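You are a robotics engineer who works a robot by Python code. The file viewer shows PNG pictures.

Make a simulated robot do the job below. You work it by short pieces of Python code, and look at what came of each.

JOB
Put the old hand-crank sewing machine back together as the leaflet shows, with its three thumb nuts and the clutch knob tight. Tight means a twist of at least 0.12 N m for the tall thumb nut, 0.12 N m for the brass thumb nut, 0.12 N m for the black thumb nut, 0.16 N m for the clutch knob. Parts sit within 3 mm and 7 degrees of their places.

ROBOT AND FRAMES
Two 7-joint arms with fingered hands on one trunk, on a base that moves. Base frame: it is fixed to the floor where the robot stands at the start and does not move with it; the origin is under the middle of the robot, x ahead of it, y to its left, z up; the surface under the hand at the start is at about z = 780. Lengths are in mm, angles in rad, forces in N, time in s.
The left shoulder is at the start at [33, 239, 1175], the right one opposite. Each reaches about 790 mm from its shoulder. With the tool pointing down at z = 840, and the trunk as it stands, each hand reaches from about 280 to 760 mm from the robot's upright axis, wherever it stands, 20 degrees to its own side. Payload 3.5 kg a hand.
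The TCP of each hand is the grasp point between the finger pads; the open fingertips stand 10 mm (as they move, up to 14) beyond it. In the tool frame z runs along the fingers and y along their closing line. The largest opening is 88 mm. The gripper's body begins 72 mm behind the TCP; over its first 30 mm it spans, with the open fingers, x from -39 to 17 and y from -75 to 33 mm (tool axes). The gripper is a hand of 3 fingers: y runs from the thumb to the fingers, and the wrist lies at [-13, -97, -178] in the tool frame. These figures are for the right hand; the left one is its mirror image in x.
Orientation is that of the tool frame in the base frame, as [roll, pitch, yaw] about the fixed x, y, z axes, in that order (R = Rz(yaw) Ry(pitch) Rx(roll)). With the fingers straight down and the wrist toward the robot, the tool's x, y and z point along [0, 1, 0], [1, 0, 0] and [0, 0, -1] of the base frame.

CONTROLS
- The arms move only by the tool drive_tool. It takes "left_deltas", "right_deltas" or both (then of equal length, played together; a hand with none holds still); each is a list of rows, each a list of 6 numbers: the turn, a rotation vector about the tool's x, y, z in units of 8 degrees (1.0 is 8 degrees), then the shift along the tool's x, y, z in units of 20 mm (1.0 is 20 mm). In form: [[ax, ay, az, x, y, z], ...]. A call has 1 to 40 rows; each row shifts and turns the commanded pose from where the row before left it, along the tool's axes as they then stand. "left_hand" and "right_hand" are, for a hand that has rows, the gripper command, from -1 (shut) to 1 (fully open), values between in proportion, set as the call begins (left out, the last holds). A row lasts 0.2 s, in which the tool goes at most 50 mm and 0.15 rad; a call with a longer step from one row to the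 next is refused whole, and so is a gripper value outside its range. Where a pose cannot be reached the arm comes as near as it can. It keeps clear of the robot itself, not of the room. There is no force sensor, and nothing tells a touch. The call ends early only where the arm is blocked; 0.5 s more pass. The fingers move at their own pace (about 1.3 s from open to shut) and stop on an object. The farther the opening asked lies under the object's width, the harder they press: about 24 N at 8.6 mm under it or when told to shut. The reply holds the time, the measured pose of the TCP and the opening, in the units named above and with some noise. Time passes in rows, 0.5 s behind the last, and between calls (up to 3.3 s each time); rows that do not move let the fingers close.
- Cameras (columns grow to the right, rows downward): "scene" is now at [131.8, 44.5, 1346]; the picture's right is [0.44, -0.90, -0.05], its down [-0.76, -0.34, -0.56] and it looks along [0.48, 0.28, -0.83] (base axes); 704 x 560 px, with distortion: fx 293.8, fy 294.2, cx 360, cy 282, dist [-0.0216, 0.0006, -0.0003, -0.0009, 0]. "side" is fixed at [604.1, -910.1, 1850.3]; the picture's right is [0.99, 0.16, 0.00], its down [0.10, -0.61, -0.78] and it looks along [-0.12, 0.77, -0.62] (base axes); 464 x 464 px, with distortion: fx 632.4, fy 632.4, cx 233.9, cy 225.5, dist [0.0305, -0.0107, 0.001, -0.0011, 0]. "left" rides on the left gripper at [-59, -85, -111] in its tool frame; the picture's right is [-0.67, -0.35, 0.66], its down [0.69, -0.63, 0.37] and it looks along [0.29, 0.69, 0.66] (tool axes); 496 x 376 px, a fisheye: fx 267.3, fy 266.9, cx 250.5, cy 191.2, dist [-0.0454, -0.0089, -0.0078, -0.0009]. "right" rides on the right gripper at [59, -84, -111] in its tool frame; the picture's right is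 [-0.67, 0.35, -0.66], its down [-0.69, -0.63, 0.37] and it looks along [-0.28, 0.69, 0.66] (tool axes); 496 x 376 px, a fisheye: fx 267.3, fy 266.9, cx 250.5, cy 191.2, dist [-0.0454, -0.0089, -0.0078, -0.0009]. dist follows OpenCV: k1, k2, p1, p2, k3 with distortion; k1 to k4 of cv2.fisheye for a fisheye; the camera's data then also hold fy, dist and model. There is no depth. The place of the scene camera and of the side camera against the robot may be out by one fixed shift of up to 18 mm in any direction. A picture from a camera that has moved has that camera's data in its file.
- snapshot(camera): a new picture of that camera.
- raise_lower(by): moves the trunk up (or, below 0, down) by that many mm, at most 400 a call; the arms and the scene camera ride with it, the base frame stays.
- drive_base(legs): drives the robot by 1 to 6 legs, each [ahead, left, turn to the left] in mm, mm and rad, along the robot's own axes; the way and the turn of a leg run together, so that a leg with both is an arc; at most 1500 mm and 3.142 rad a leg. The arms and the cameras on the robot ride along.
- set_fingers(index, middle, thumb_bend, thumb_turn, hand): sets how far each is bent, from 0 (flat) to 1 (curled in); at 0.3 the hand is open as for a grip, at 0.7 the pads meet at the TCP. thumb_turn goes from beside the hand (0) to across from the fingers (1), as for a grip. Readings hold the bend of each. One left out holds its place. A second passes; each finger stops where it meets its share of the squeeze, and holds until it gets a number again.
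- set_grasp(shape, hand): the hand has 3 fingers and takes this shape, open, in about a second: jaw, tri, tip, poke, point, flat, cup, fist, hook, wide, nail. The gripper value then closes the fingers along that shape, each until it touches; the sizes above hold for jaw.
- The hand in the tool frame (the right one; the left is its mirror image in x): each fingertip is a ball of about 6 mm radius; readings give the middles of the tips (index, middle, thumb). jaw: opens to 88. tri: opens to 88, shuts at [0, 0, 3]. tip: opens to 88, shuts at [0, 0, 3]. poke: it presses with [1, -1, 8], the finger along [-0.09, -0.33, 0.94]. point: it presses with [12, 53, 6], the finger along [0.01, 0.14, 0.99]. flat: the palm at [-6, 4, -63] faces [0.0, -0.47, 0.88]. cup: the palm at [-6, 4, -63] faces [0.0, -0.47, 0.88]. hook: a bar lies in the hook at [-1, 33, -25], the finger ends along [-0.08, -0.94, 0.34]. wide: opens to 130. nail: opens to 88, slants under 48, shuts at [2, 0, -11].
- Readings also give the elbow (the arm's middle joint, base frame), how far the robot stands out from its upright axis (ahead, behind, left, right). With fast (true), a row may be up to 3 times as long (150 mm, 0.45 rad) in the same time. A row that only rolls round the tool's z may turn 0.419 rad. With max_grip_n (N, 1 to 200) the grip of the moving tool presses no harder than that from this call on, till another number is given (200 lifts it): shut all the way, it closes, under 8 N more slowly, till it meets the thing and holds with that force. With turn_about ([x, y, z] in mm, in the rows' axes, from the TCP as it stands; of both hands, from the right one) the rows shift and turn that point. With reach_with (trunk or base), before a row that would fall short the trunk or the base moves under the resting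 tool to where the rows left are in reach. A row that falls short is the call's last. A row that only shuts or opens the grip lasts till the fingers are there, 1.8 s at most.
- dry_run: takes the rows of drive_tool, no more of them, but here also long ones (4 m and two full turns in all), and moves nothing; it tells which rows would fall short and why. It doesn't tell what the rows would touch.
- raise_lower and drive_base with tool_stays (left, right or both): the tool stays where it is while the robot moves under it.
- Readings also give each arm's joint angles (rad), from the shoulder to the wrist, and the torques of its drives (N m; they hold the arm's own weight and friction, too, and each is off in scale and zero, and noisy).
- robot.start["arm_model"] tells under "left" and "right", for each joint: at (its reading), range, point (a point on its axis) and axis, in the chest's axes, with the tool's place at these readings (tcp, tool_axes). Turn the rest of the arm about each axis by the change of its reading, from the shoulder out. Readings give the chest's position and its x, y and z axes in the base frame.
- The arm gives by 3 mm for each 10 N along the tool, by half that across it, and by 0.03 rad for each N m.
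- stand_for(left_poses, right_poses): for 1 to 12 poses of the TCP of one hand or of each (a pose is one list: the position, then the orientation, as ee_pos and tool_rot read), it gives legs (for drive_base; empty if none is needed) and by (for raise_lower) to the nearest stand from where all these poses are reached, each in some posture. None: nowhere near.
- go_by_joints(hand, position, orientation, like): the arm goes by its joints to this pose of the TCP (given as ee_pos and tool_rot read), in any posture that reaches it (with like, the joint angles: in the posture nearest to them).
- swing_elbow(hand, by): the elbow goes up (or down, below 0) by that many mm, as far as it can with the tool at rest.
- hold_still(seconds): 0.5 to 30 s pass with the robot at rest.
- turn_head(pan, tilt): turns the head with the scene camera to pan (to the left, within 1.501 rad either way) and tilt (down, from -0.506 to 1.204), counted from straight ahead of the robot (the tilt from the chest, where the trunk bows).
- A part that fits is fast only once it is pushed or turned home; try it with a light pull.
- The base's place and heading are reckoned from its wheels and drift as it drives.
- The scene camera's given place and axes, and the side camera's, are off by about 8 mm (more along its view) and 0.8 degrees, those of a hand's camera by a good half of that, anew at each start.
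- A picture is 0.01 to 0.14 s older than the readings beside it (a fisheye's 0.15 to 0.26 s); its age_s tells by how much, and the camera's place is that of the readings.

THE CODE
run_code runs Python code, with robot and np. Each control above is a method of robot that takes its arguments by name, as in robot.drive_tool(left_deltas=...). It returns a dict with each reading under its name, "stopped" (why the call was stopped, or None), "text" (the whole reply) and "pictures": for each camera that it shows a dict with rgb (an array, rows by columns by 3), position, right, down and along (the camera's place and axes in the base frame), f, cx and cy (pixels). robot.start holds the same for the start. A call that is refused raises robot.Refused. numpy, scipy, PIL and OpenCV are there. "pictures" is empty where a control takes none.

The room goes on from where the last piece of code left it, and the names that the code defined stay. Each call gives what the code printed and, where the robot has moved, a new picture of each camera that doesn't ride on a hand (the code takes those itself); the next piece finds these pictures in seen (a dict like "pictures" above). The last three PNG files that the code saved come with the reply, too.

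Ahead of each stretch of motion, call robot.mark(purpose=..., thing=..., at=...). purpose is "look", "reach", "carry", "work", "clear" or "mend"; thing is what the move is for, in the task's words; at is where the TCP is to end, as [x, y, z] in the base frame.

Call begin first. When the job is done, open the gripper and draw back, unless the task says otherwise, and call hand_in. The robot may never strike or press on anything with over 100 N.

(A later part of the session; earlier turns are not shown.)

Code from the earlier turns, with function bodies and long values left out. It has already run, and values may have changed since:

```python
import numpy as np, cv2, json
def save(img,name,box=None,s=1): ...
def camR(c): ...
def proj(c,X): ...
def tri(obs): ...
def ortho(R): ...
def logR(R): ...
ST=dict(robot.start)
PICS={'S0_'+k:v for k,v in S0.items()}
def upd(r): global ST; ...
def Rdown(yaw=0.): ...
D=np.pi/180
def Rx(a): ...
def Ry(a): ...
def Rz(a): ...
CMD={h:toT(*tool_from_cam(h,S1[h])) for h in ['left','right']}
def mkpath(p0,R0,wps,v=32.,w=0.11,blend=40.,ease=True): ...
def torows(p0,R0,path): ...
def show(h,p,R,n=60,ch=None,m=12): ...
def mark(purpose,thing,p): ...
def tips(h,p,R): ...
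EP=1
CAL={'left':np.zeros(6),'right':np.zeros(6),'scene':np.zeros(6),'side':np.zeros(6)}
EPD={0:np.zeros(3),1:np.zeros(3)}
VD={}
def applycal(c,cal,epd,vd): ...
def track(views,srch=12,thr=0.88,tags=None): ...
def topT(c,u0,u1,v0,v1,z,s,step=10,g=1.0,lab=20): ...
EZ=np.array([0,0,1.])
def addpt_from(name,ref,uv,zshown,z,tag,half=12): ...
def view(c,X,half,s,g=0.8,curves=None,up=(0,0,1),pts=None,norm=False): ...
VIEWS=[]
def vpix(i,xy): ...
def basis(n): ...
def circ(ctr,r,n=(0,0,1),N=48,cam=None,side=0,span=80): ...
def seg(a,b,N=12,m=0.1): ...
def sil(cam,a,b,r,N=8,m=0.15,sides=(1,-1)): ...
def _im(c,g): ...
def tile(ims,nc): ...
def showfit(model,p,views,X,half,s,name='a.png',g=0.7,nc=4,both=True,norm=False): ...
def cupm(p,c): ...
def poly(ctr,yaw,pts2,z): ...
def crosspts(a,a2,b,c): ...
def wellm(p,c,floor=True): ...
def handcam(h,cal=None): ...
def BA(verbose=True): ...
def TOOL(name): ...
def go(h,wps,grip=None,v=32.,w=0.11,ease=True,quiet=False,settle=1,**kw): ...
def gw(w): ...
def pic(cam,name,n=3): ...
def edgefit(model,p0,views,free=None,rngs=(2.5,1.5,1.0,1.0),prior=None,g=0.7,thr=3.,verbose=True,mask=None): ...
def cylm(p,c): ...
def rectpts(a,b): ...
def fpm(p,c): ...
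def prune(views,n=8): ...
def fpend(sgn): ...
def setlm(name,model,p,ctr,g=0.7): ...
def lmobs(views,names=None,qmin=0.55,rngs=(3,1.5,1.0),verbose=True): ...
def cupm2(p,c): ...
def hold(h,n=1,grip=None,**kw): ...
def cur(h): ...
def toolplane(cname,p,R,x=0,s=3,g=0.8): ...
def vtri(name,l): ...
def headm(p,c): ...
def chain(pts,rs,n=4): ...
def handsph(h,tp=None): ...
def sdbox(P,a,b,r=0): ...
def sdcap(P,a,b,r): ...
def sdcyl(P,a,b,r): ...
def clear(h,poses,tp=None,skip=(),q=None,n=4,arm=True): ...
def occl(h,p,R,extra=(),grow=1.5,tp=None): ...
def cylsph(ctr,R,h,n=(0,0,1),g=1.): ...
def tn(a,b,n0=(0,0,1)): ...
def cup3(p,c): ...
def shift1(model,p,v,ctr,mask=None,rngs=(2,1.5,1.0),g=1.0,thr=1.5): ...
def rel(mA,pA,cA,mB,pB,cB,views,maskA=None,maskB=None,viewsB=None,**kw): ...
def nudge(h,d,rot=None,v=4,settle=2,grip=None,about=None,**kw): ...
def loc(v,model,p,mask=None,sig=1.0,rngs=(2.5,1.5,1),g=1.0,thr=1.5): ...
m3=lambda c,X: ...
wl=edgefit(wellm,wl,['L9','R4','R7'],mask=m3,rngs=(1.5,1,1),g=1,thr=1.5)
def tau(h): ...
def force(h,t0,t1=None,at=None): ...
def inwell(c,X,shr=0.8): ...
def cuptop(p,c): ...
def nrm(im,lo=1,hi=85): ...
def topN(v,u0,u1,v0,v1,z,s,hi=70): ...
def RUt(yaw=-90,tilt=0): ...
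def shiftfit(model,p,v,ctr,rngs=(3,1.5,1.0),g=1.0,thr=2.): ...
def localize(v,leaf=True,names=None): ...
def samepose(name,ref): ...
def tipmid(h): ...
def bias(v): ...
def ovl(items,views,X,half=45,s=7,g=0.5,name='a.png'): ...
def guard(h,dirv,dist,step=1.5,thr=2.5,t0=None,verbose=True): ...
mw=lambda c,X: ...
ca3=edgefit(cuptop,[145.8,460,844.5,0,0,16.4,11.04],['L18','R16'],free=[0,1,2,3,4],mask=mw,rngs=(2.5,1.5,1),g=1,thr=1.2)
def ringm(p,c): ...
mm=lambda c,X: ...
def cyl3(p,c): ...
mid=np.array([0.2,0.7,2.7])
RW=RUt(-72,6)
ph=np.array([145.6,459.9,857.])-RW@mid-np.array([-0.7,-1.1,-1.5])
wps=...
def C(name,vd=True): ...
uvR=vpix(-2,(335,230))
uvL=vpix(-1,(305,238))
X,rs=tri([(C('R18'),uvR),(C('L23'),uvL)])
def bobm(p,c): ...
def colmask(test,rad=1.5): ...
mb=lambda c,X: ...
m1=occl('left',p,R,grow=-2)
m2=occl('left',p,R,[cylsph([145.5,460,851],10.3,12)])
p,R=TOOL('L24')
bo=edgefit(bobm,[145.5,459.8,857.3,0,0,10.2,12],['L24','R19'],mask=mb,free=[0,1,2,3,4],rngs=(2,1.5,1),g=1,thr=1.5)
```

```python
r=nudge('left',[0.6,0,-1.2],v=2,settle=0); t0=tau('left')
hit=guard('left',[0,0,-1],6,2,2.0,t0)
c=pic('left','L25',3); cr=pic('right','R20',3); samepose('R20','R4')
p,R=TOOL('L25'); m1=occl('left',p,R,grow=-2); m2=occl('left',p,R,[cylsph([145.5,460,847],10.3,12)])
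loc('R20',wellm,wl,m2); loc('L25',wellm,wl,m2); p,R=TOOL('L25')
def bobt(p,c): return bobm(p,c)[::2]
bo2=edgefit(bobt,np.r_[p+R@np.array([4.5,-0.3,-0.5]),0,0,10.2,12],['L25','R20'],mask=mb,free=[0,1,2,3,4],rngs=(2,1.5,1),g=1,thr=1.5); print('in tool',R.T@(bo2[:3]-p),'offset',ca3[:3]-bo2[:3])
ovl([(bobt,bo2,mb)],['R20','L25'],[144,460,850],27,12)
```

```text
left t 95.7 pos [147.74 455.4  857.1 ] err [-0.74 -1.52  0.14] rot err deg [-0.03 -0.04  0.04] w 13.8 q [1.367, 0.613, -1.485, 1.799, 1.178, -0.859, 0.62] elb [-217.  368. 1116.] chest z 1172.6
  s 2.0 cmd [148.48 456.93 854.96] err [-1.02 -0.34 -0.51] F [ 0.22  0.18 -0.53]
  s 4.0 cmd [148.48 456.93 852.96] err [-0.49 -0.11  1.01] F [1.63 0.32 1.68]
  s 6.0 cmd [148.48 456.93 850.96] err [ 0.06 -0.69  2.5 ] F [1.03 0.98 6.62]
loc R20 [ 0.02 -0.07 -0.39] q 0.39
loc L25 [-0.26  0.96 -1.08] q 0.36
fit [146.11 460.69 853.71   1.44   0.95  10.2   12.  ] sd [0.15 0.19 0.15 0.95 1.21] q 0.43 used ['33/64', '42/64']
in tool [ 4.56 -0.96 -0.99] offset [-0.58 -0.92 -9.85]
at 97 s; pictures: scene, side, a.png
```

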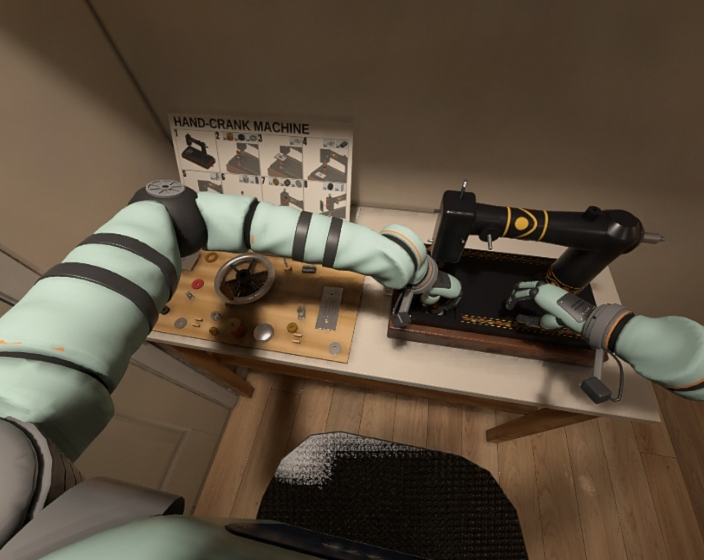

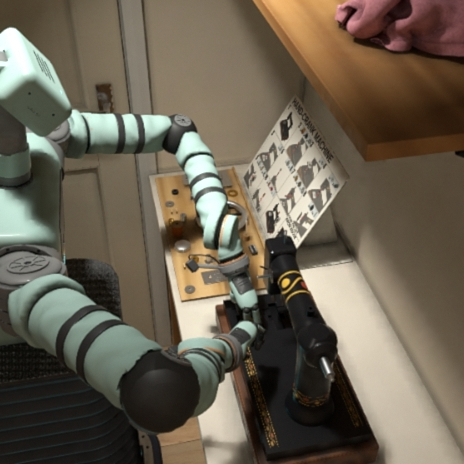

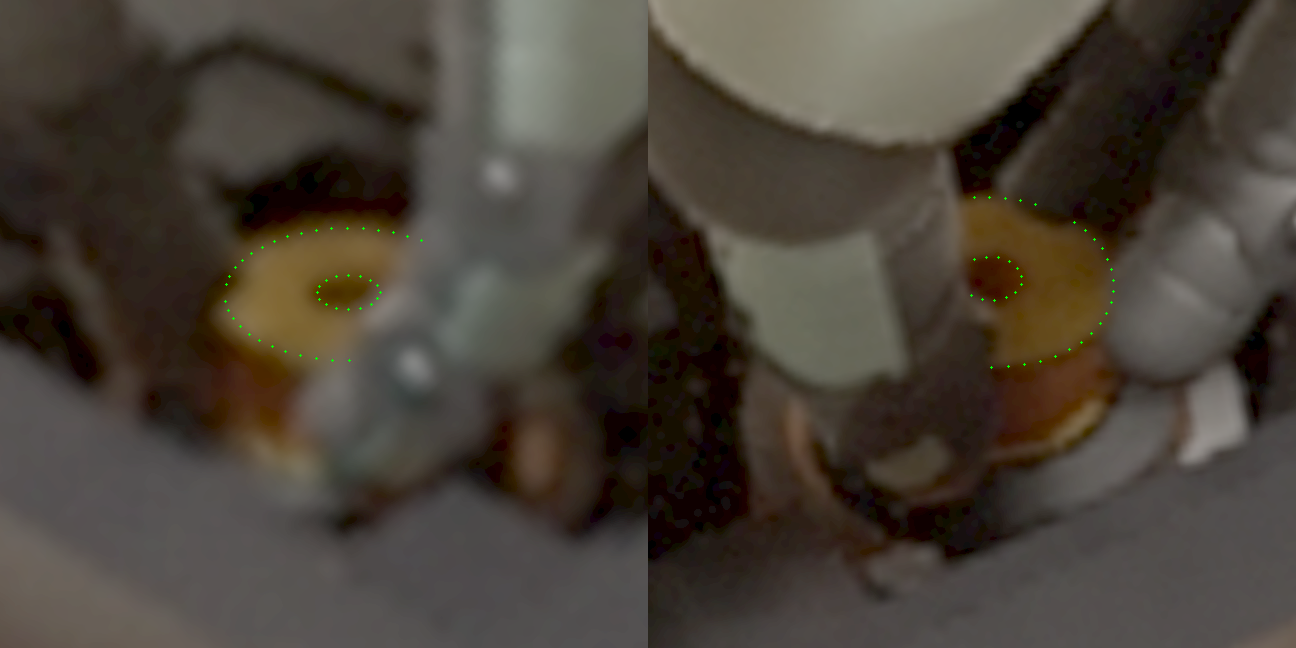

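```python
mark('clear','bobbin',[147,457,872])
r=nudge('left',[-0.3,-0.4,1.5],v=2,settle=2,grip=gw(24)); print(ST['left_fingertips'])
p,R=CMD['left']
r=go('left',[(p+[0,0,4],R,2),(p+[0,-2,20],R,8)],ease=False,settle=1)
c=pic('left','L26',3); cr=pic('right','R21',3); samepose('R21','R4')
p,R=TOOL('L26'); m1=occl('left',p,R,grow=0); m2=occl('left',p,R,[cylsph([145.5,460,845],10.3,12)])
loc('R21',wellm,wl,m2); loc('L26',wellm,wl,m2); p,R=TOOL('L26')
bo3=edgefit(bobt,[145.5,460,850.5,0,0,10.2,12],['L26','R21'],mask=mb,free=[0,1,2,3,4],rngs=(3,2,1.5,1),g=1,thr=1.5)
ovl([(bobt,bo3,mb)],['R21','L26'],[144,460,850],27,12)
```

```text
left t 98.5 pos [148.06 455.39 852.7 ] err [-0.13 -1.13  0.24] rot err deg [-0.01 -0.1   0.04] w 22.8 q [1.358, 0.609, -1.487, 1.792, 1.169, -0.853, 0.616] elb [-216.  369. 1113.] chest z 1173.1
[[-7.6, 14.5, 1.4], [7.0, 16.8, 2.1], [0.4, -17.9, 0.8]]
left t 100.0 pos [149.25 453.45 872.4 ] err [ 1.07 -1.08 -0.06] rot err deg [ 0.08 -0.01  0.04] w 24.5 q [1.391, 0.628, -1.475, 1.833, 1.203, -0.883, 0.641] elb [-219.  370. 1124.] chest z 1172.8
loc R21 [ 0.04  0.12 -0.25] q 0.48
loc L26 [-0.3  -0.57 -1.28] q 0.42
fit [146.1  460.12 848.33   0.83   0.97  10.2   12.  ] sd [0.1  0.15 0.12 1.02 0.83] q 0.62 used ['41/64', '54/64']
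at 100 s; pictures: scene, side, a.png
```

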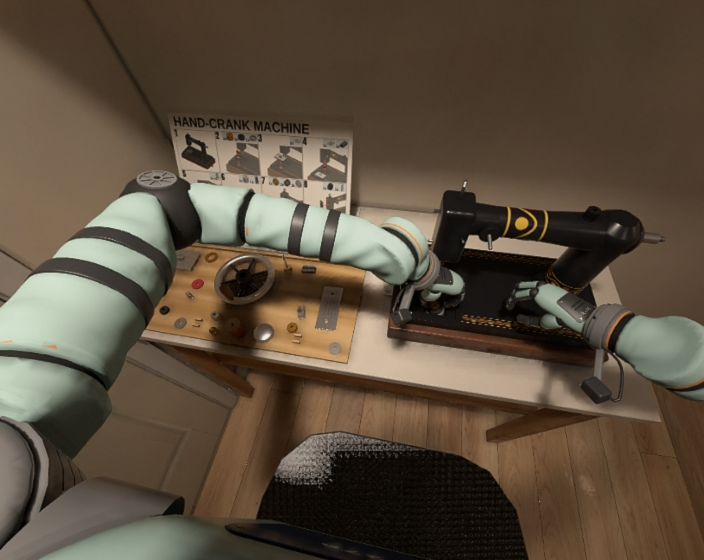

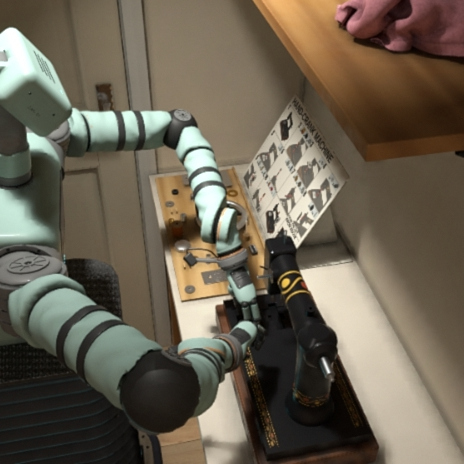

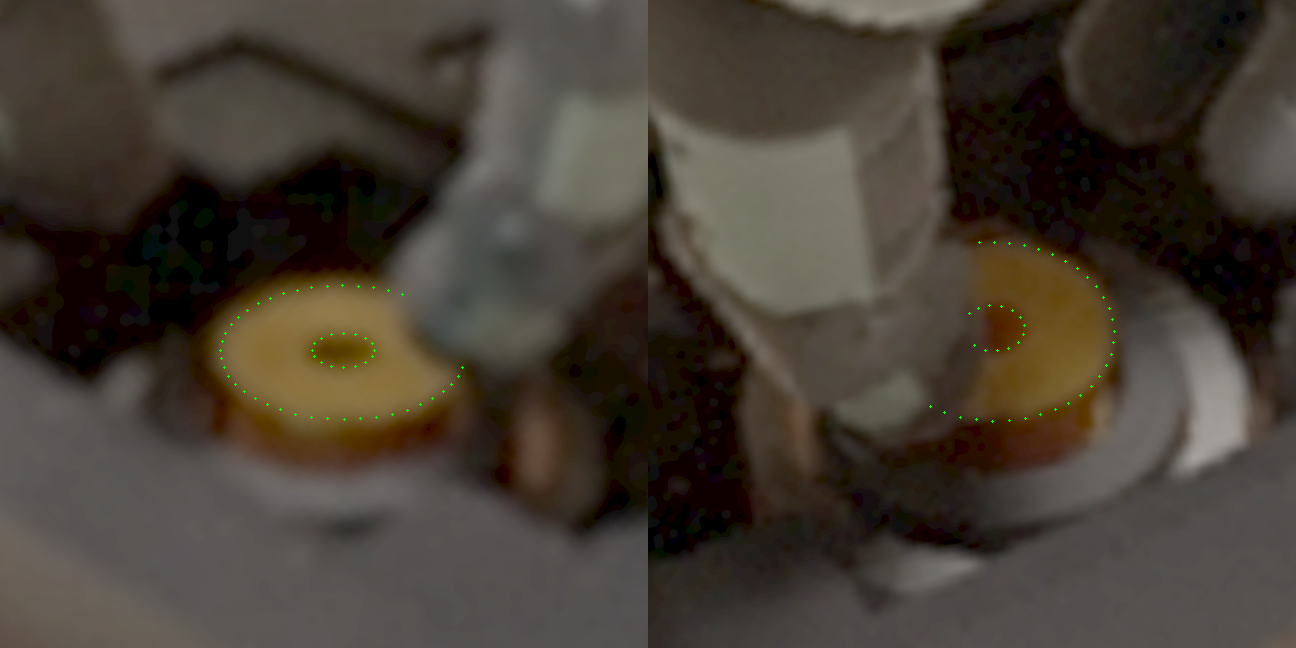

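```python
VIEWS.clear()
save(tile([view(v,[-473,519,798],(52,36),6,0.7) for v in ['L19','L21','L1','R4']],2),'a.png')
save(tile([view(v,[-486,432,796],(40,36),6,0.7) for v in ['L19','L21','S0_side','R4']],2),'b.png')
```

```text
at 100 s; pictures: a.png, b.png
```

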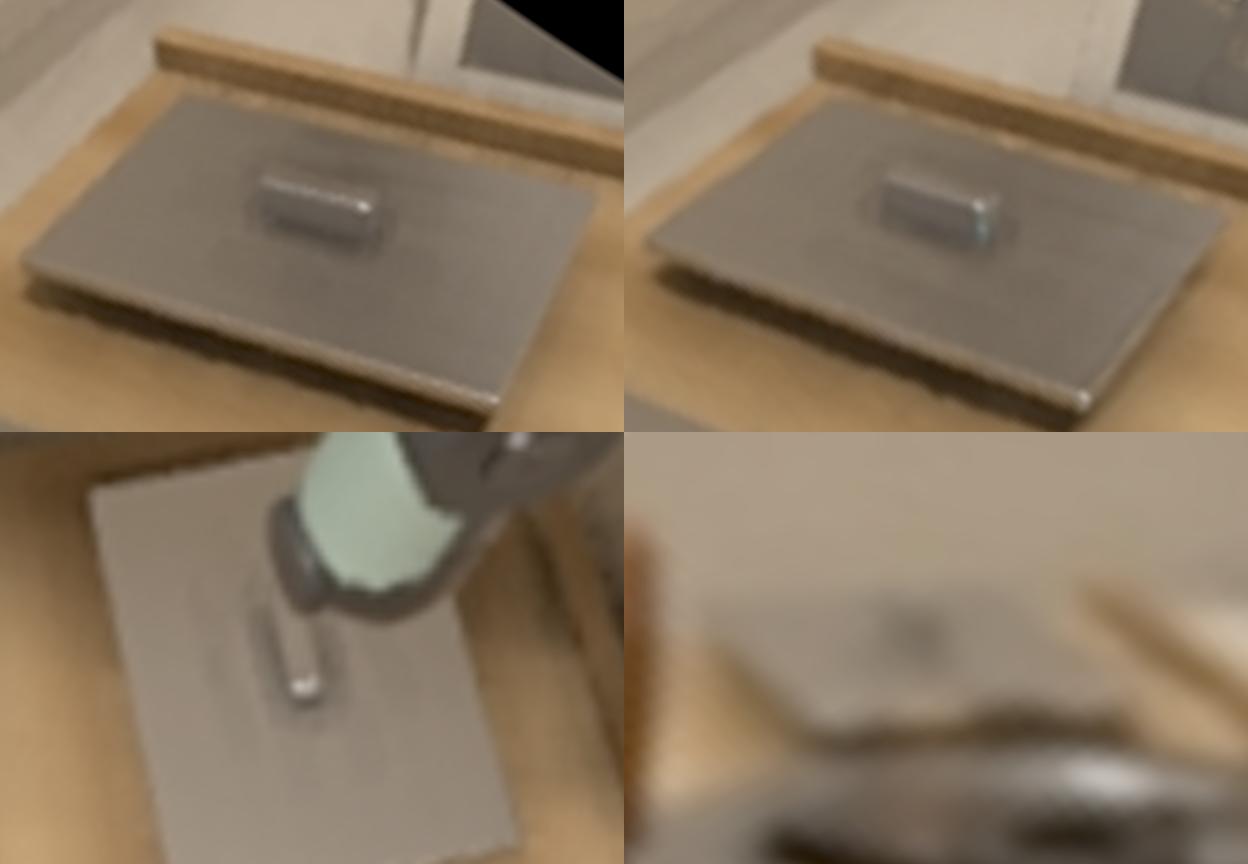

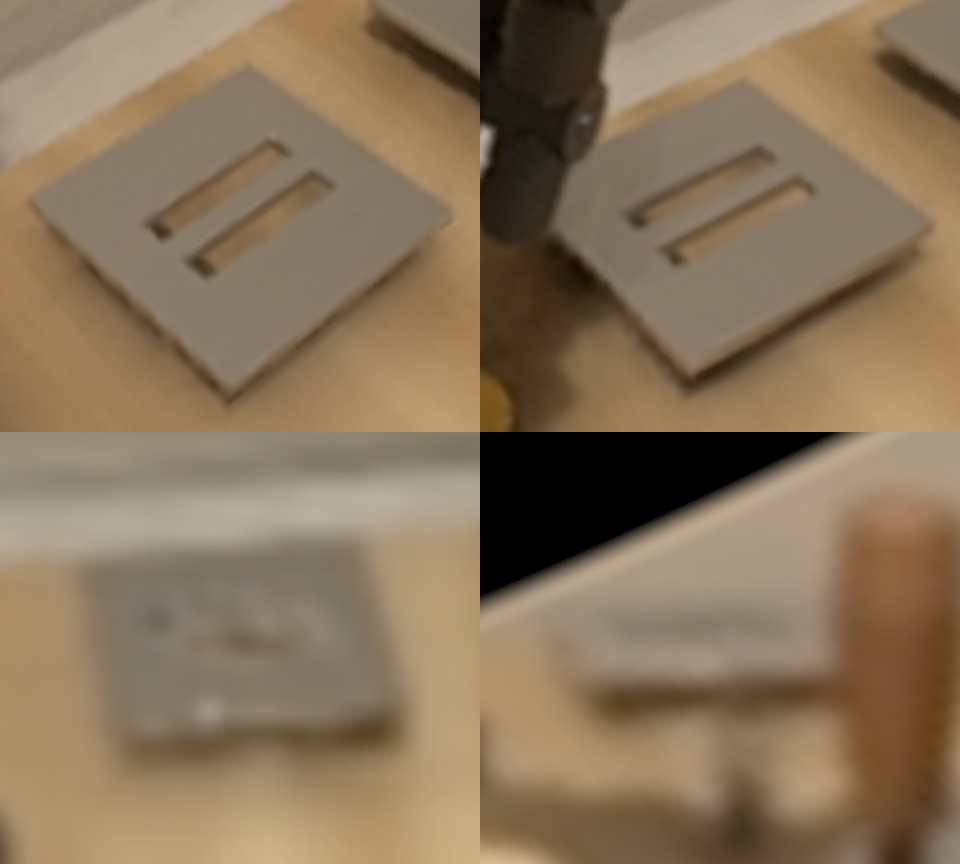

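```python
def boxedges(ctr,R,a,b,h,c,N=12,top_all=False,m=0.1):
    """box with top centre ctr, half sizes a,b, height h: silhouette edges"""
    ctr=np.array(ctr,float); P=ctr+np.c_[rectpts(a,b),np.zeros(4)]@R.T; ns=np.array([[0,-1,0],[1,0,0],[0,1,0],[-1,0,0.]])@R.T; out=[]
    key=(id(c),round(a/6),round(b/6))
    for i in range(4):
        A,B=P[i],P[(i+1)%4]; vis=(c['position']-(A+B)/2)@ns[i]>0
        if top_all: out.append(seg(A,B,N,m))
        else: out.append(seg(A-R[:,2]*h*vis,B-R[:,2]*h*vis,N,m))
    return out
def Rabc(a,b,yaw): return Rz(yaw*D)@Rx(a*D)@Ry(b*D)
def platem(p,c): return boxedges(p[:3],Rabc(p[3],p[4],p[5]),p[6],p[7],p[8],c,top_all=True)
def slotsm(p,c):
    R=Rabc(p[3],p[4],p[5]); o=[]
    for s in(-1,1): o+=boxedges(np.array(p[:3])+R@np.array([s*p[9],p[12],0]),R,p[10],p[11],0,c,N=5,top_all=True,m=0.2)
    return o
def npm(p,c): return platem(p,c)+slotsm(p,c)
pL={v:TOOL(v) for v in['L19','L21','L1']}
def ownmask(c,X):
    if c['cam'] in CMD and 'st' in c:
        h=c['cam']; hc=handcam(h); R=ortho(camR(c))@ortho(camR(hc)).T
        return occl(h,c['position']-R@hc['position'],R,tp=c['st'][h+'_fingertips'])(c,X)
    return np.ones(len(X))
sp=edgefit(platem,[-473,519,797,0,0,0,40,28.5,2],['L19','L21','L1','S1_left','S0_side'],free=[0,1,2,5,6,7],rngs=(4,3,2,1,1),g=1,mask=ownmask,thr=2)
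ovl([(platem,sp,ownmask)],['L19','L21','L1'],sp[:3],(52,40),4.2,0.7,'a.png')
npl=edgefit(npm,[-487,433,797,0,0,0,25,25,2,5,2.5,14.5,0],['L19','L21','S1_left','S0_side','S2_scene'],free=[0,1,2,5,6,7,9,10,11,12],rngs=(4,3,2,1,1),g=1,mask=ownmask,thr=2)
ovl([(npm,npl,ownmask)],['L19','L21','S0_side'],npl[:3],(40,36),5.5,0.7,'b.png')
n=0
X1=vtri('rib near right top',[(0,(365,207)),(1,(980-624,207)),(2,(305,687-432))])
X2=vtri('rib near left top',[(0,(265,182)),(1,(888-624,180))])
```

```text
fit [-471.66  519.67  796.95    0.      0.      0.54   40.71   31.84    2.  ] sd [0.18 0.31 0.25 0.25 0.11 0.19] q 0.72 used ['48/48', '48/48', '30/48', '39/48', '38/48']
fit [-485.83  431.79  799.08    0.      0.      0.38   25.48   25.06    2.      5.13    2.85   14.68    0.18] sd [0.23 0.2  0.31 0.26 0.13 0.09 0.1  0.1  0.09 0.11] q 0.76 used ['86/88', '73/88', '87/88', '79/88', '75/88']
rib near right top [-462.51  515.57  805.28] [[-0.3, 0.3], [0.1, -0.3], [0.1, -0.0]]
rib near left top [-479.87  515.33  805.03] [[0.0, 0.2], [-0.1, -0.2]]
at 100 s; pictures: a.png, b.png
```

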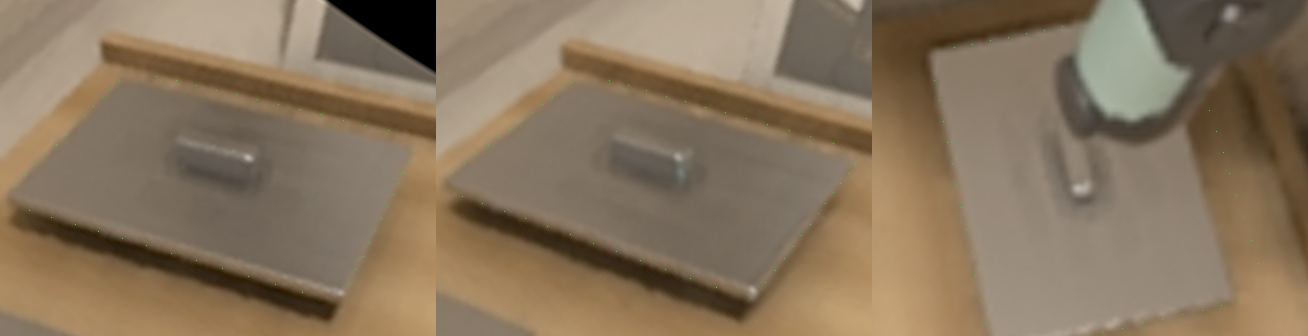

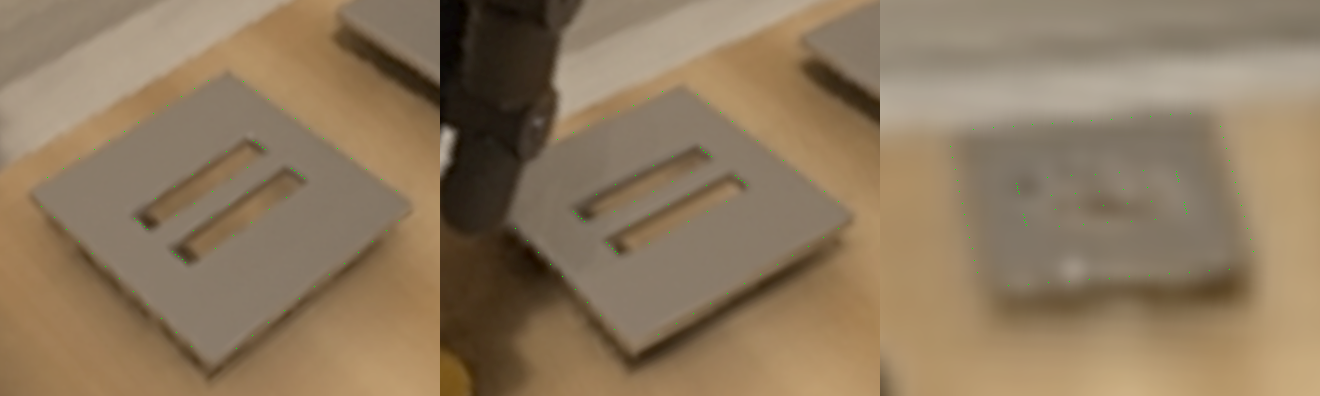

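```python
sp=edgefit(platem,[-471,517.5,799,0,0,0.5,40.3,28.8,2],['L19','L21','L1'],free=[0,1,5,6,7],rngs=(1.5,1,1),g=1,mask=ownmask,thr=2)
ovl([(platem,sp,ownmask)],['L19','L21','L1'],sp[:3],(52,40),4.2,0.7,'a.png')
def recm(p,c): return boxedges(p[:3],Rz(p[3]*D),p[4],p[5],0,c,top_all=True,N=16,m=0.06)
def recline(p,c):
    # top edges on the near sides, wall middles (dark thin lines) are avoided by using top edge + floor edge on far sides
    R=Rz(p[3]*D); P=np.array(p[:3])+np.c_[rectpts(p[4],p[5]),np.zeros(4)]@R.T; ns=np.array([[0,-1,0],[1,0,0],[0,1,0],[-1,0,0.]]); o=[]
    for i in range(4):
        A,B=P[i],P[(i+1)%4]; o.append(seg(A,B,16,0.06))
        if (c['position']-(np.array([145,461,853])+ns[i]*[40,29,0]))@ns[i]<0: o.append(seg(A-[0,0,p[6]],B-[0,0,p[6]],16,0.06))
    return o
rc=edgefit(recline,[145.7,461.2,853.1,0.3,40.7,29.2,2],['L14','L18','L26','L20'],rngs=(1.2,1,1),g=0.5,mask=ownmask,thr=1.0,prior=[5,5,0.3,2,5,5,0.2])
ovl([(recline,rc,ownmask)],['L18','L26'],rc[:3],55,6,0.5,'b.png')
tp=[[-6.8,6,3.3],[7,6,3.3],[0,-7,2]]
for tl in(0,6,10,14,18):
    R=Rx(tl*D)@Rdown(0); print(tl,end=' '); clear('left',[(np.array([145.6,461,z]),R) for z in(872,861)],tp=tp,skip=['bed','wood'],n=3)
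R=Rx(10*D)@Rdown(0); show('left',[-471,517.5,807],R,30,m=3); clear('left',[(np.array([-471,517.5,807.]),R)],tp=tp,skip=['tray','table'],q=[0.8,1.7,-1.4,1.3,1,-0.6,1.0])
```

```text
fit [-470.45  518.29  799.      0.      0.      0.7    40.09   30.36    2.  ] sd [0.11 0.2  0.32 0.11 0.21] q 0.55 used ['39/48', '36/48', '36/48']
fit [145.16 460.25 854.33   0.37  40.42  28.74   1.96] sd [0.25 0.3  0.41 0.12 0.15 0.12 0.11] q 0.47 used ['56/96', '61/96', '51/96', '64/96']
0 clear: [('head', (-1.6, 'index', 0)), ('nbar', (3.6, 'index', 0)), ('pbar', (22.3, 'middle', 1))] | IK fail [] q end [ 1.21  0.36 -1.3   1.79  1.12 -1.98  2.27] mg 0.70
6 clear: [('head', (3.6, 'index', 0)), ('nbar', (6.5, 'index', 0)), ('pbar', (25.8, 'middle', 0))] | IK fail [] q end [ 1.1   0.32 -1.26  1.83  0.96 -2.07  2.26] mg 0.67
10 clear: [('head', (8.0, 'index', 0)), ('nbar', (8.9, 'index', 0)), ('pbar', (28.4, 'middle', 1))] | IK fail [] q end [ 1.03  0.3  -1.24  1.85  0.84 -2.1   2.23] mg 0.65
14 clear: [('head', (10.7, 'index', 0)), ('nbar', (11.6, 'index', 0)), ('pbar', (31.1, 'middle', 0))] | IK fail [] q end [ 0.96  0.28 -1.22  1.86  0.71 -2.11  2.19] mg 0.64
18 clear: [('head', (14.1, 'index', 0)), ('nbar', (14.4, 'index', 0)), ('pbar', (34.0, 'middle', 1))] | IK fail [] q end [ 0.9   0.26 -1.22  1.86  0.58 -2.1   2.15] mg 0.63
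left [-471, 517.5, 807]
   [ 0.25  1.23 -0.37  1.22  1.71 -0.51 -0.21] mg 1.15 elb [-415.  130. 1064.]
   [ 0.84  1.48 -1.49  1.24  0.27  0.14  1.44] mg 1.08 elb [-420.  185. 1154.]
   [ 0.68  1.47 -1.25  1.24 -0.4   0.15  2.03] mg 0.98 elb [-423.  172. 1141.]
clear: [('wallL', (32.0, 'wrist', 0)), ('casing', (33.3, 'wrist', 0)), ('leaflet', (47.7, 'index', 0)), ('handle', (62.0, 'forearm', 0))] | IK fail [] q end [ 1.08  1.47 -1.87  1.24  0.95  0.23  0.84] mg 0.70
at 100 s; pictures: a.png, b.png
```

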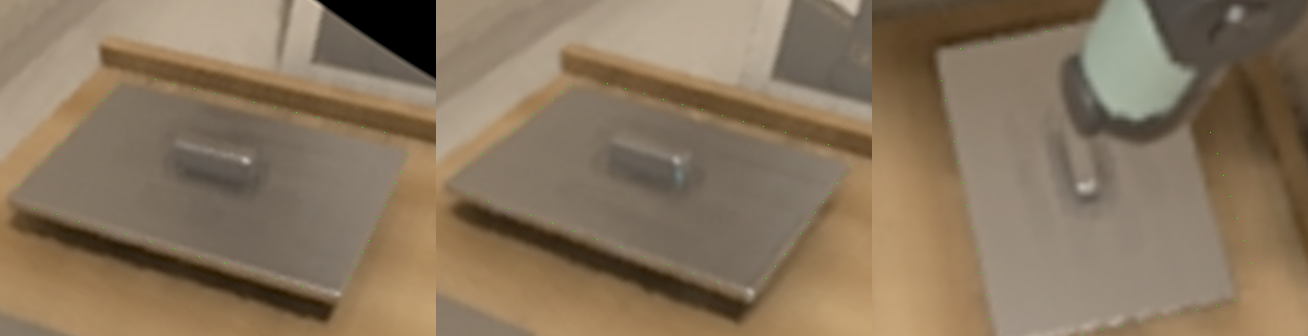

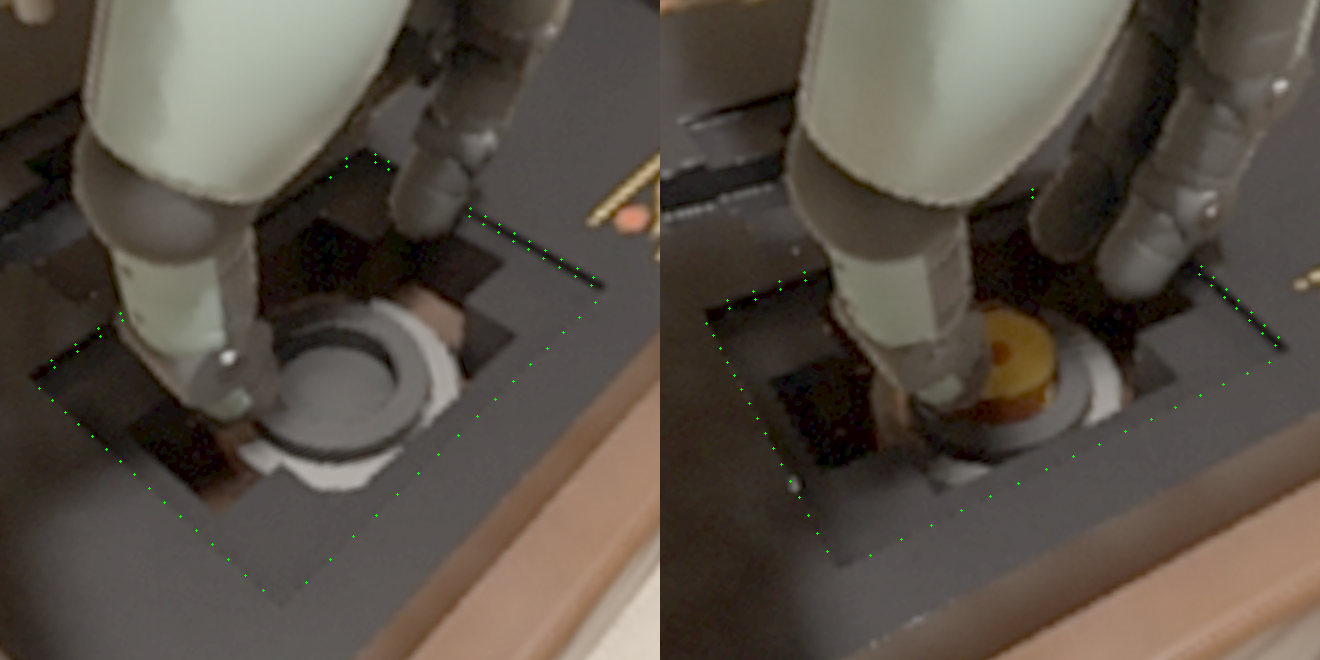

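```python
RS=Rz(0.6*D)@Rx(9*D)@Rdown(0); p0=CMD['left'][0]
pg=np.array([-470.,517,828])
wps=[(p0+[-8,-6,14],None,14),([20,440,905],RUt(-55,6)),([-330,470,925],RS),(pg+[15,-5,30],RS),(pg,RS,14)]
path=mkpath(*CMD['left'],wps)
clear('left',path+[(pg-[0,0,20],RS)],skip=['tray','table','head','bed','nbar'])
print(len(path),robot.dry_run(left_deltas=torows(*CMD['left'],path))['text'])
mark('reach','slide plate',pg-[0,0,20])
r=go('left',wps,grip=gw(17),settle=2); print(ST['left_fingertips'])
c=pic('left','L27',4)
track(['L27'],srch=6); prune(['L27'],6); lmobs(['L27'],['felt','wash','disc2','bnut'],qmin=0.6); res,ks=BA(['L27']); print(bias('L27'),logR(TOOL('L27')[1]@RS.T)/D)
sp=edgefit(platem,[-470.6,517.3,799,0,0,0.5,40.1,28.3,2],['L27','L21','L19'],free=[0,1,2,5,6,7],rngs=(1.5,1,1),g=1,mask=ownmask,thr=2)
ovl([(platem,sp,ownmask)],['L27'],sp[:3],(55,45),9,0.7,'a.png')
```

```text
clear: [('wood', (32.4, 'middle', 0)), ('wallL', (34.3, 'wrist', 26)), ('casing', (36.4, 'wrist', 25)), ('guide', (39.8, 'flange', 0))] | IK fail [] q end [ 1.16  1.46 -1.98  1.25  1.03  0.23  0.81] mg 0.22
26 every row is in reach
left fingertips at the last pose, as now bent (base frame): [[339.0, 621.0, 827.0], [333.0, 634.0, 826.0], [302.0, 614.0, 822.0]]
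left t 106.3 pos [-469.58  516.81  827.6 ] err [ 0.42 -0.19 -0.4 ] rot err deg [ 0.03 -0.17 -0.02] w 19.3 q [1.26, 1.52, -2.049, 1.328, 1.044, 0.201, 0.819] elb [-412.  203. 1200.] chest z 1173.0
[[-6.3, 15.5, 3.3], [6.5, 15.4, 3.3], [-0.4, -16.3, 1.6]]
felt {'L27': ([1.2, 0.0], 0.83)}
wash {'L27': ([1.3, -0.5], 0.98)}
disc2 {}
bnut {}
map shift [ 0.19  0.01 -0.04]
left rot deg [ 0.05  0.39 -0.  ] t [-0.6   0.84 -0.8 ] sd [0.06 0.06 0.05] [0.32 0.29 0.36]
right rot deg [-0.6  -0.18 -0.12] t [-4.37 -7.64  1.11] sd [0.09 0.08 0.06] [0.38 0.45 0.65]
scene rot deg [-0.11  0.18  0.96] t [-12.65  -9.46 -13.96] sd [0.14 0.14 0.13] [1.06 1.12 0.91]
{0: (array([-1.36, -0.54]), np.float64(0.1))} tip res [[-0.5, -1.6], [1.1, 2.2], [0.4, -0.1], [-2.0, -0.5]]
  L27 31 med res 0.06 vd [0.01 0.01 0.1 ] [-0.8  -0.01  0.02]
[-0.85  0.89 -1.19] [-0.04 -0.11  0.05]
fit [-471.11  517.43  797.55    0.      0.      0.53   40.61   28.47    2.  ] sd [0.28 0.42 0.46 0.21 0.16 0.17] q 0.71 used ['36/48', '35/48', '38/48']
at 106 s; pictures: scene, side, a.png
```

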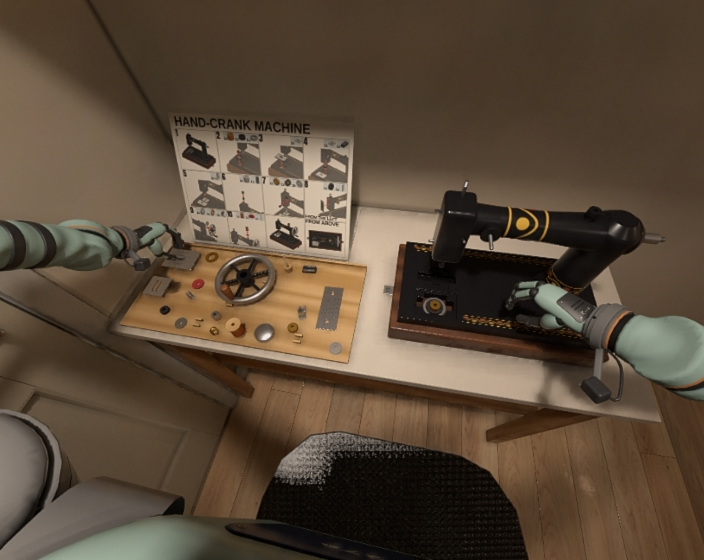

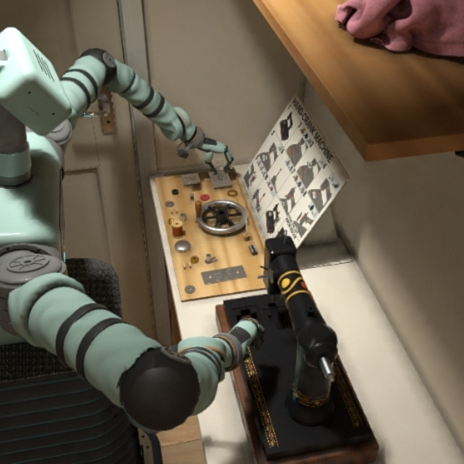

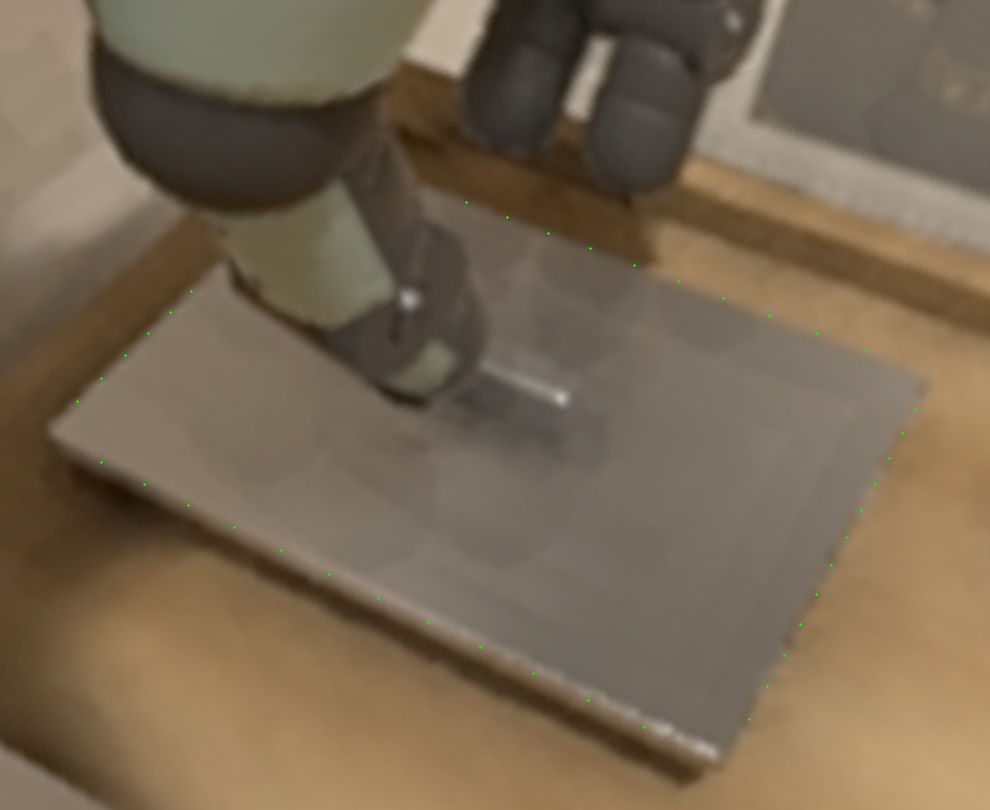

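```python
R=CMD['left'][1]
pg=np.array([-470.9,517.2-0.2,807.3])-bias('L27'); print(pg)
r=go('left',[(pg+[0,0,3],R,10)],settle=0); t0=tau('left')
hit=guard('left',[0,0,-1],3.0,1.5,2.0,t0)
r=hold('left',1,grip=-1,max_grip_n=14); print(ST['left_fingertips'],force('left',t0))
r=go('left',[(CMD['left'][0]+[2,-2,22],R,7)],settle=1); print(ST['left_fingertips'])
c=pic('left','L28',3); p,R=TOOL('L28')
save(view('L28',p,(55,45),9,0.7,pts=tips('left',p,R)),'a.png')
```

```text
[-470.05  516.11  808.49]
left t 107.4 pos [-469.36  515.12  810.9 ] err [ 0.69 -0.99 -0.59] rot err deg [-0.08 -0.17 -0.02] w 19.4 q [1.176, 1.496, -1.976, 1.302, 1.093, 0.206, 0.75] elb [-416.  208. 1188.] chest z 1173.1
  s 1.5 cmd [-470.05  516.11  809.99] err [ 1.71 -1.55  0.15] F [ 1.07 -2.32  2.1 ]
left t 108.8 pos [-467.72  514.08  810.9 ] err [ 2.33 -2.03  0.91] rot err deg [-0.08 -0.17 -0.02] w 7.7 q [1.173, 1.494, -1.974, 1.3, 1.096, 0.206, 0.747] elb [-414.  207. 1185.] chest z 1173.5
[[-6.7, 8.2, 3.1], [6.5, 7.6, 3.0], [-0.5, -11.7, 3.7]] [-0.47 -0.46  0.21]
left t 110.4 pos [-467.6   512.97  832.9 ] err [ 0.45 -1.14  0.91] rot err deg [ 0.03 -0.17 -0.02] w 1.2 q [1.253, 1.55, -2.018, 1.368, 1.052, 0.171, 0.805] elb [-415.  198. 1205.] chest z 1173.5
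[[-6.6, 3.8, 1.9], [7.8, 0.3, 1.0], [-0.8, -1.8, -0.1]]
at 110 s; pictures: scene, side, a.png
```

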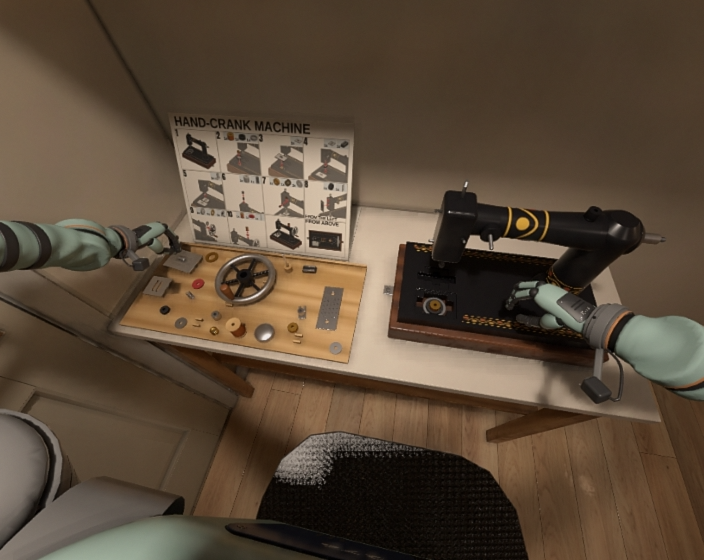

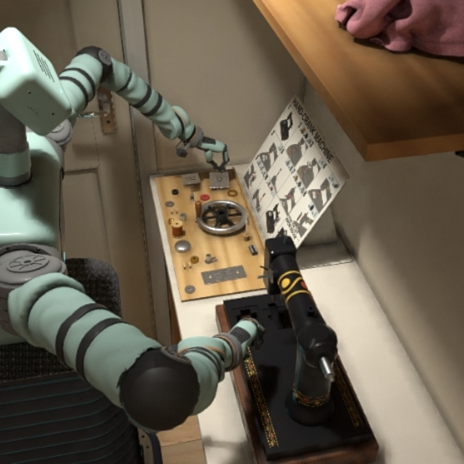

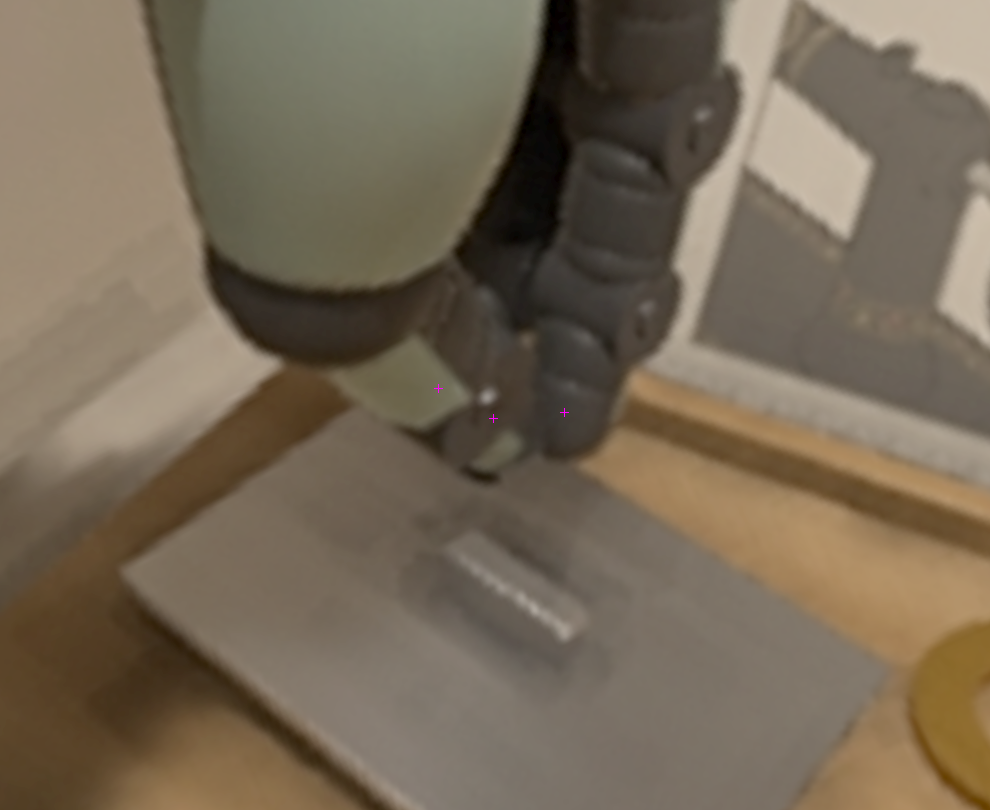

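```python
mark('mend','slide plate',[-470,516,800])
r=upd(robot.set_grasp(shape='nail',hand='left')); print(ST['left_fingertips'],ST['left_bend'])
track(['L28'],srch=6); prune(['L28'],6); lmobs(['L28'],['felt','wash'],qmin=0.6); res,ks=BA(False)
save(topT('L28',-530,-410,465,575,799,7,lab=10),'a.png')
sp2=edgefit(platem,[-470,515,799,0,0,-12,40.2,28.4,2],['L28'],free=[0,1,5],rngs=(8,5,3,1.5,1),g=1,mask=ownmask,thr=2)
ovl([(platem,sp2,ownmask)],['L28'],sp2[:3],(60,50),8,0.7,'b.png')
```

```text
[[-0.9, 45.7, 3.0], [8.2, -4.4, -38.7], [-0.1, -44.4, 3.4]] [0.33, 0.92, 0.34, 0.99]
felt {}
wash {'L28': ([-0.0, 0.9], 0.94)}
fit [-467.74  512.9   799.      0.      0.    -11.61   40.2    28.4     2.  ] sd [0.24 0.13 0.44] q 0.35 used ['25/48']
at 111 s; pictures: scene, side, a.png, b.png
```

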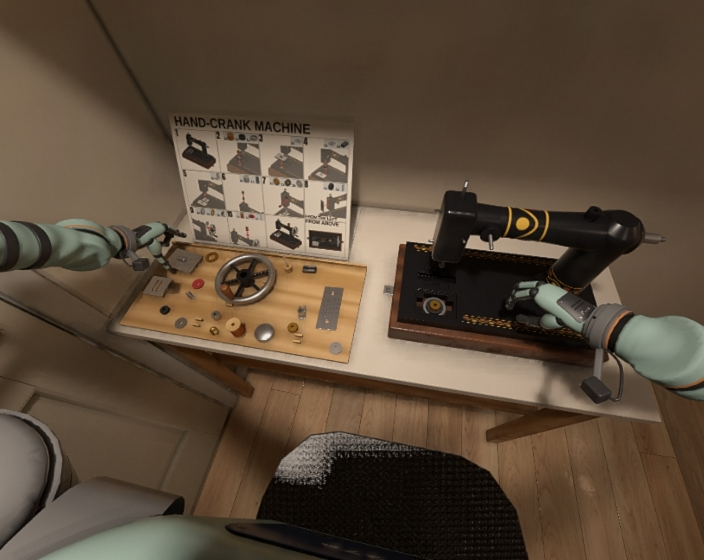

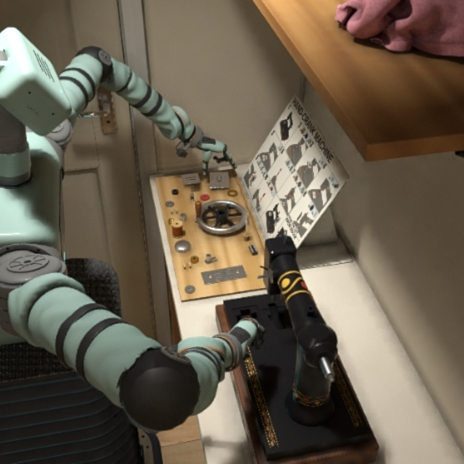

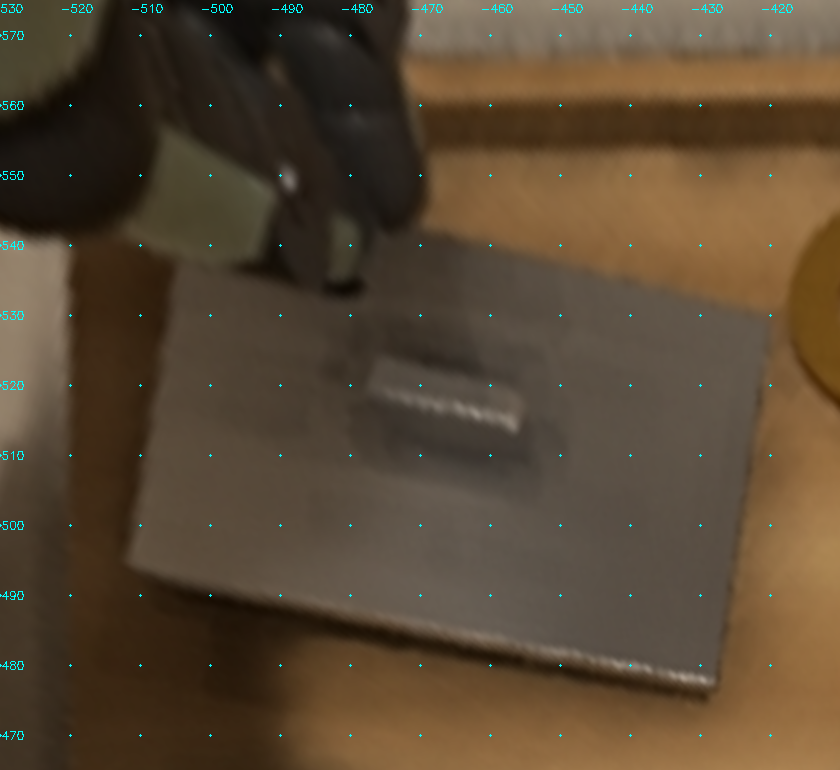

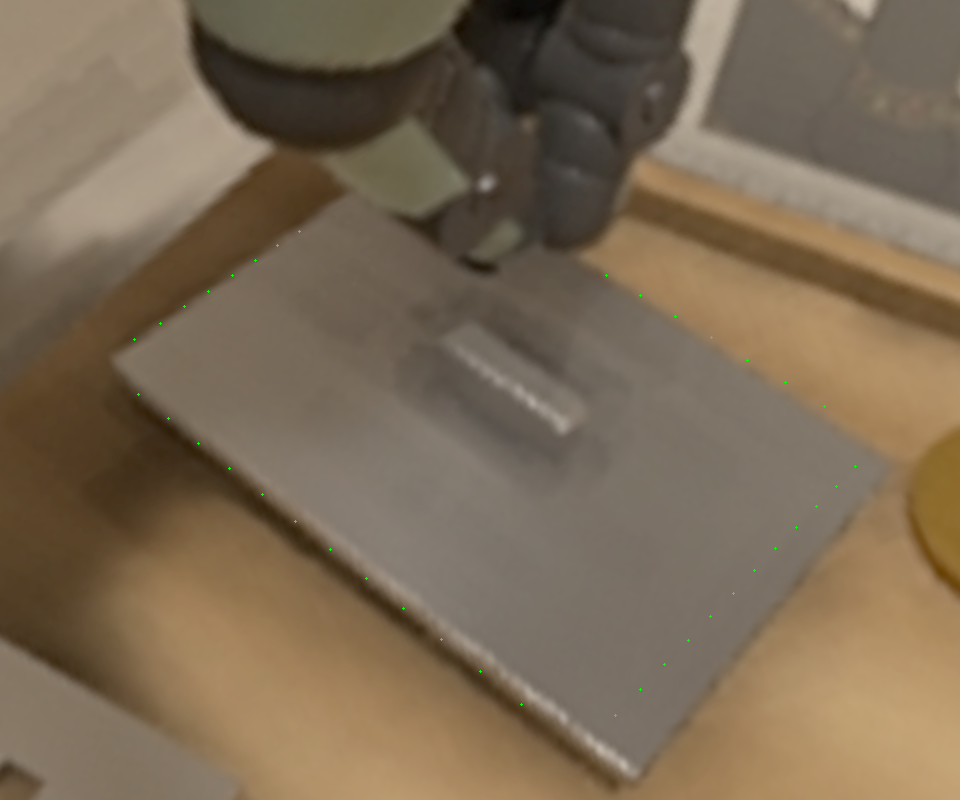

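```python
r=hold('left',4,grip=gw(20)); print(ST['left_fingertips'],ST['left_bend'])
c=pic('left','L29',4); pic('scene','S6_scene',3); c2=pic('side','S6_side',2); c2['ep']=0; samepose('S6_side','S0_side')
track(['L29','S6_scene'],srch=6); prune(['L29'],6); lmobs(['L29','S6_scene'],['felt','wash'],qmin=0.6); res,ks=BA(False); print(bias('L29'))
save(topT('L29',-530,-410,465,575,799,7,lab=10),'a.png')
p,R=TOOL('L29')
save(tile([view('L29',p-[0,0,10],(60,50),7,0.7,pts=tips('left',p,R)),view('S6_side',p-[0,0,10],(50,50),7,0.7,pts=tips('left',p,R))],2),'b.png')
```

```text
left t 114.3 pos [-467.66  513.1   832.7 ] err [ 0.39 -1.01  0.71] rot err deg [-0.08 -0.17 -0.02] w 20.5 q [1.253, 1.548, -2.018, 1.368, 1.052, 0.171, 0.805] elb [-415.  198. 1205.] chest z 1172.6
[[-2.4, 16.6, -9.7], [7.7, -2.9, -40.9], [-1.7, -16.8, -10.3]] [0.71, 0.93, 0.5, 1.0]
felt {'L29': ([-0.4, 1.0], 0.73), 'S6_scene': ([-0.2, 0.4], 1.0)}
wash {'L29': ([-0.2, 0.7], 0.98), 'S6_scene': ([-0.3, 0.1], 1.0)}
[ 1.77 -0.71  0.65]
at 114 s; pictures: scene, side, a.png, b.png
```

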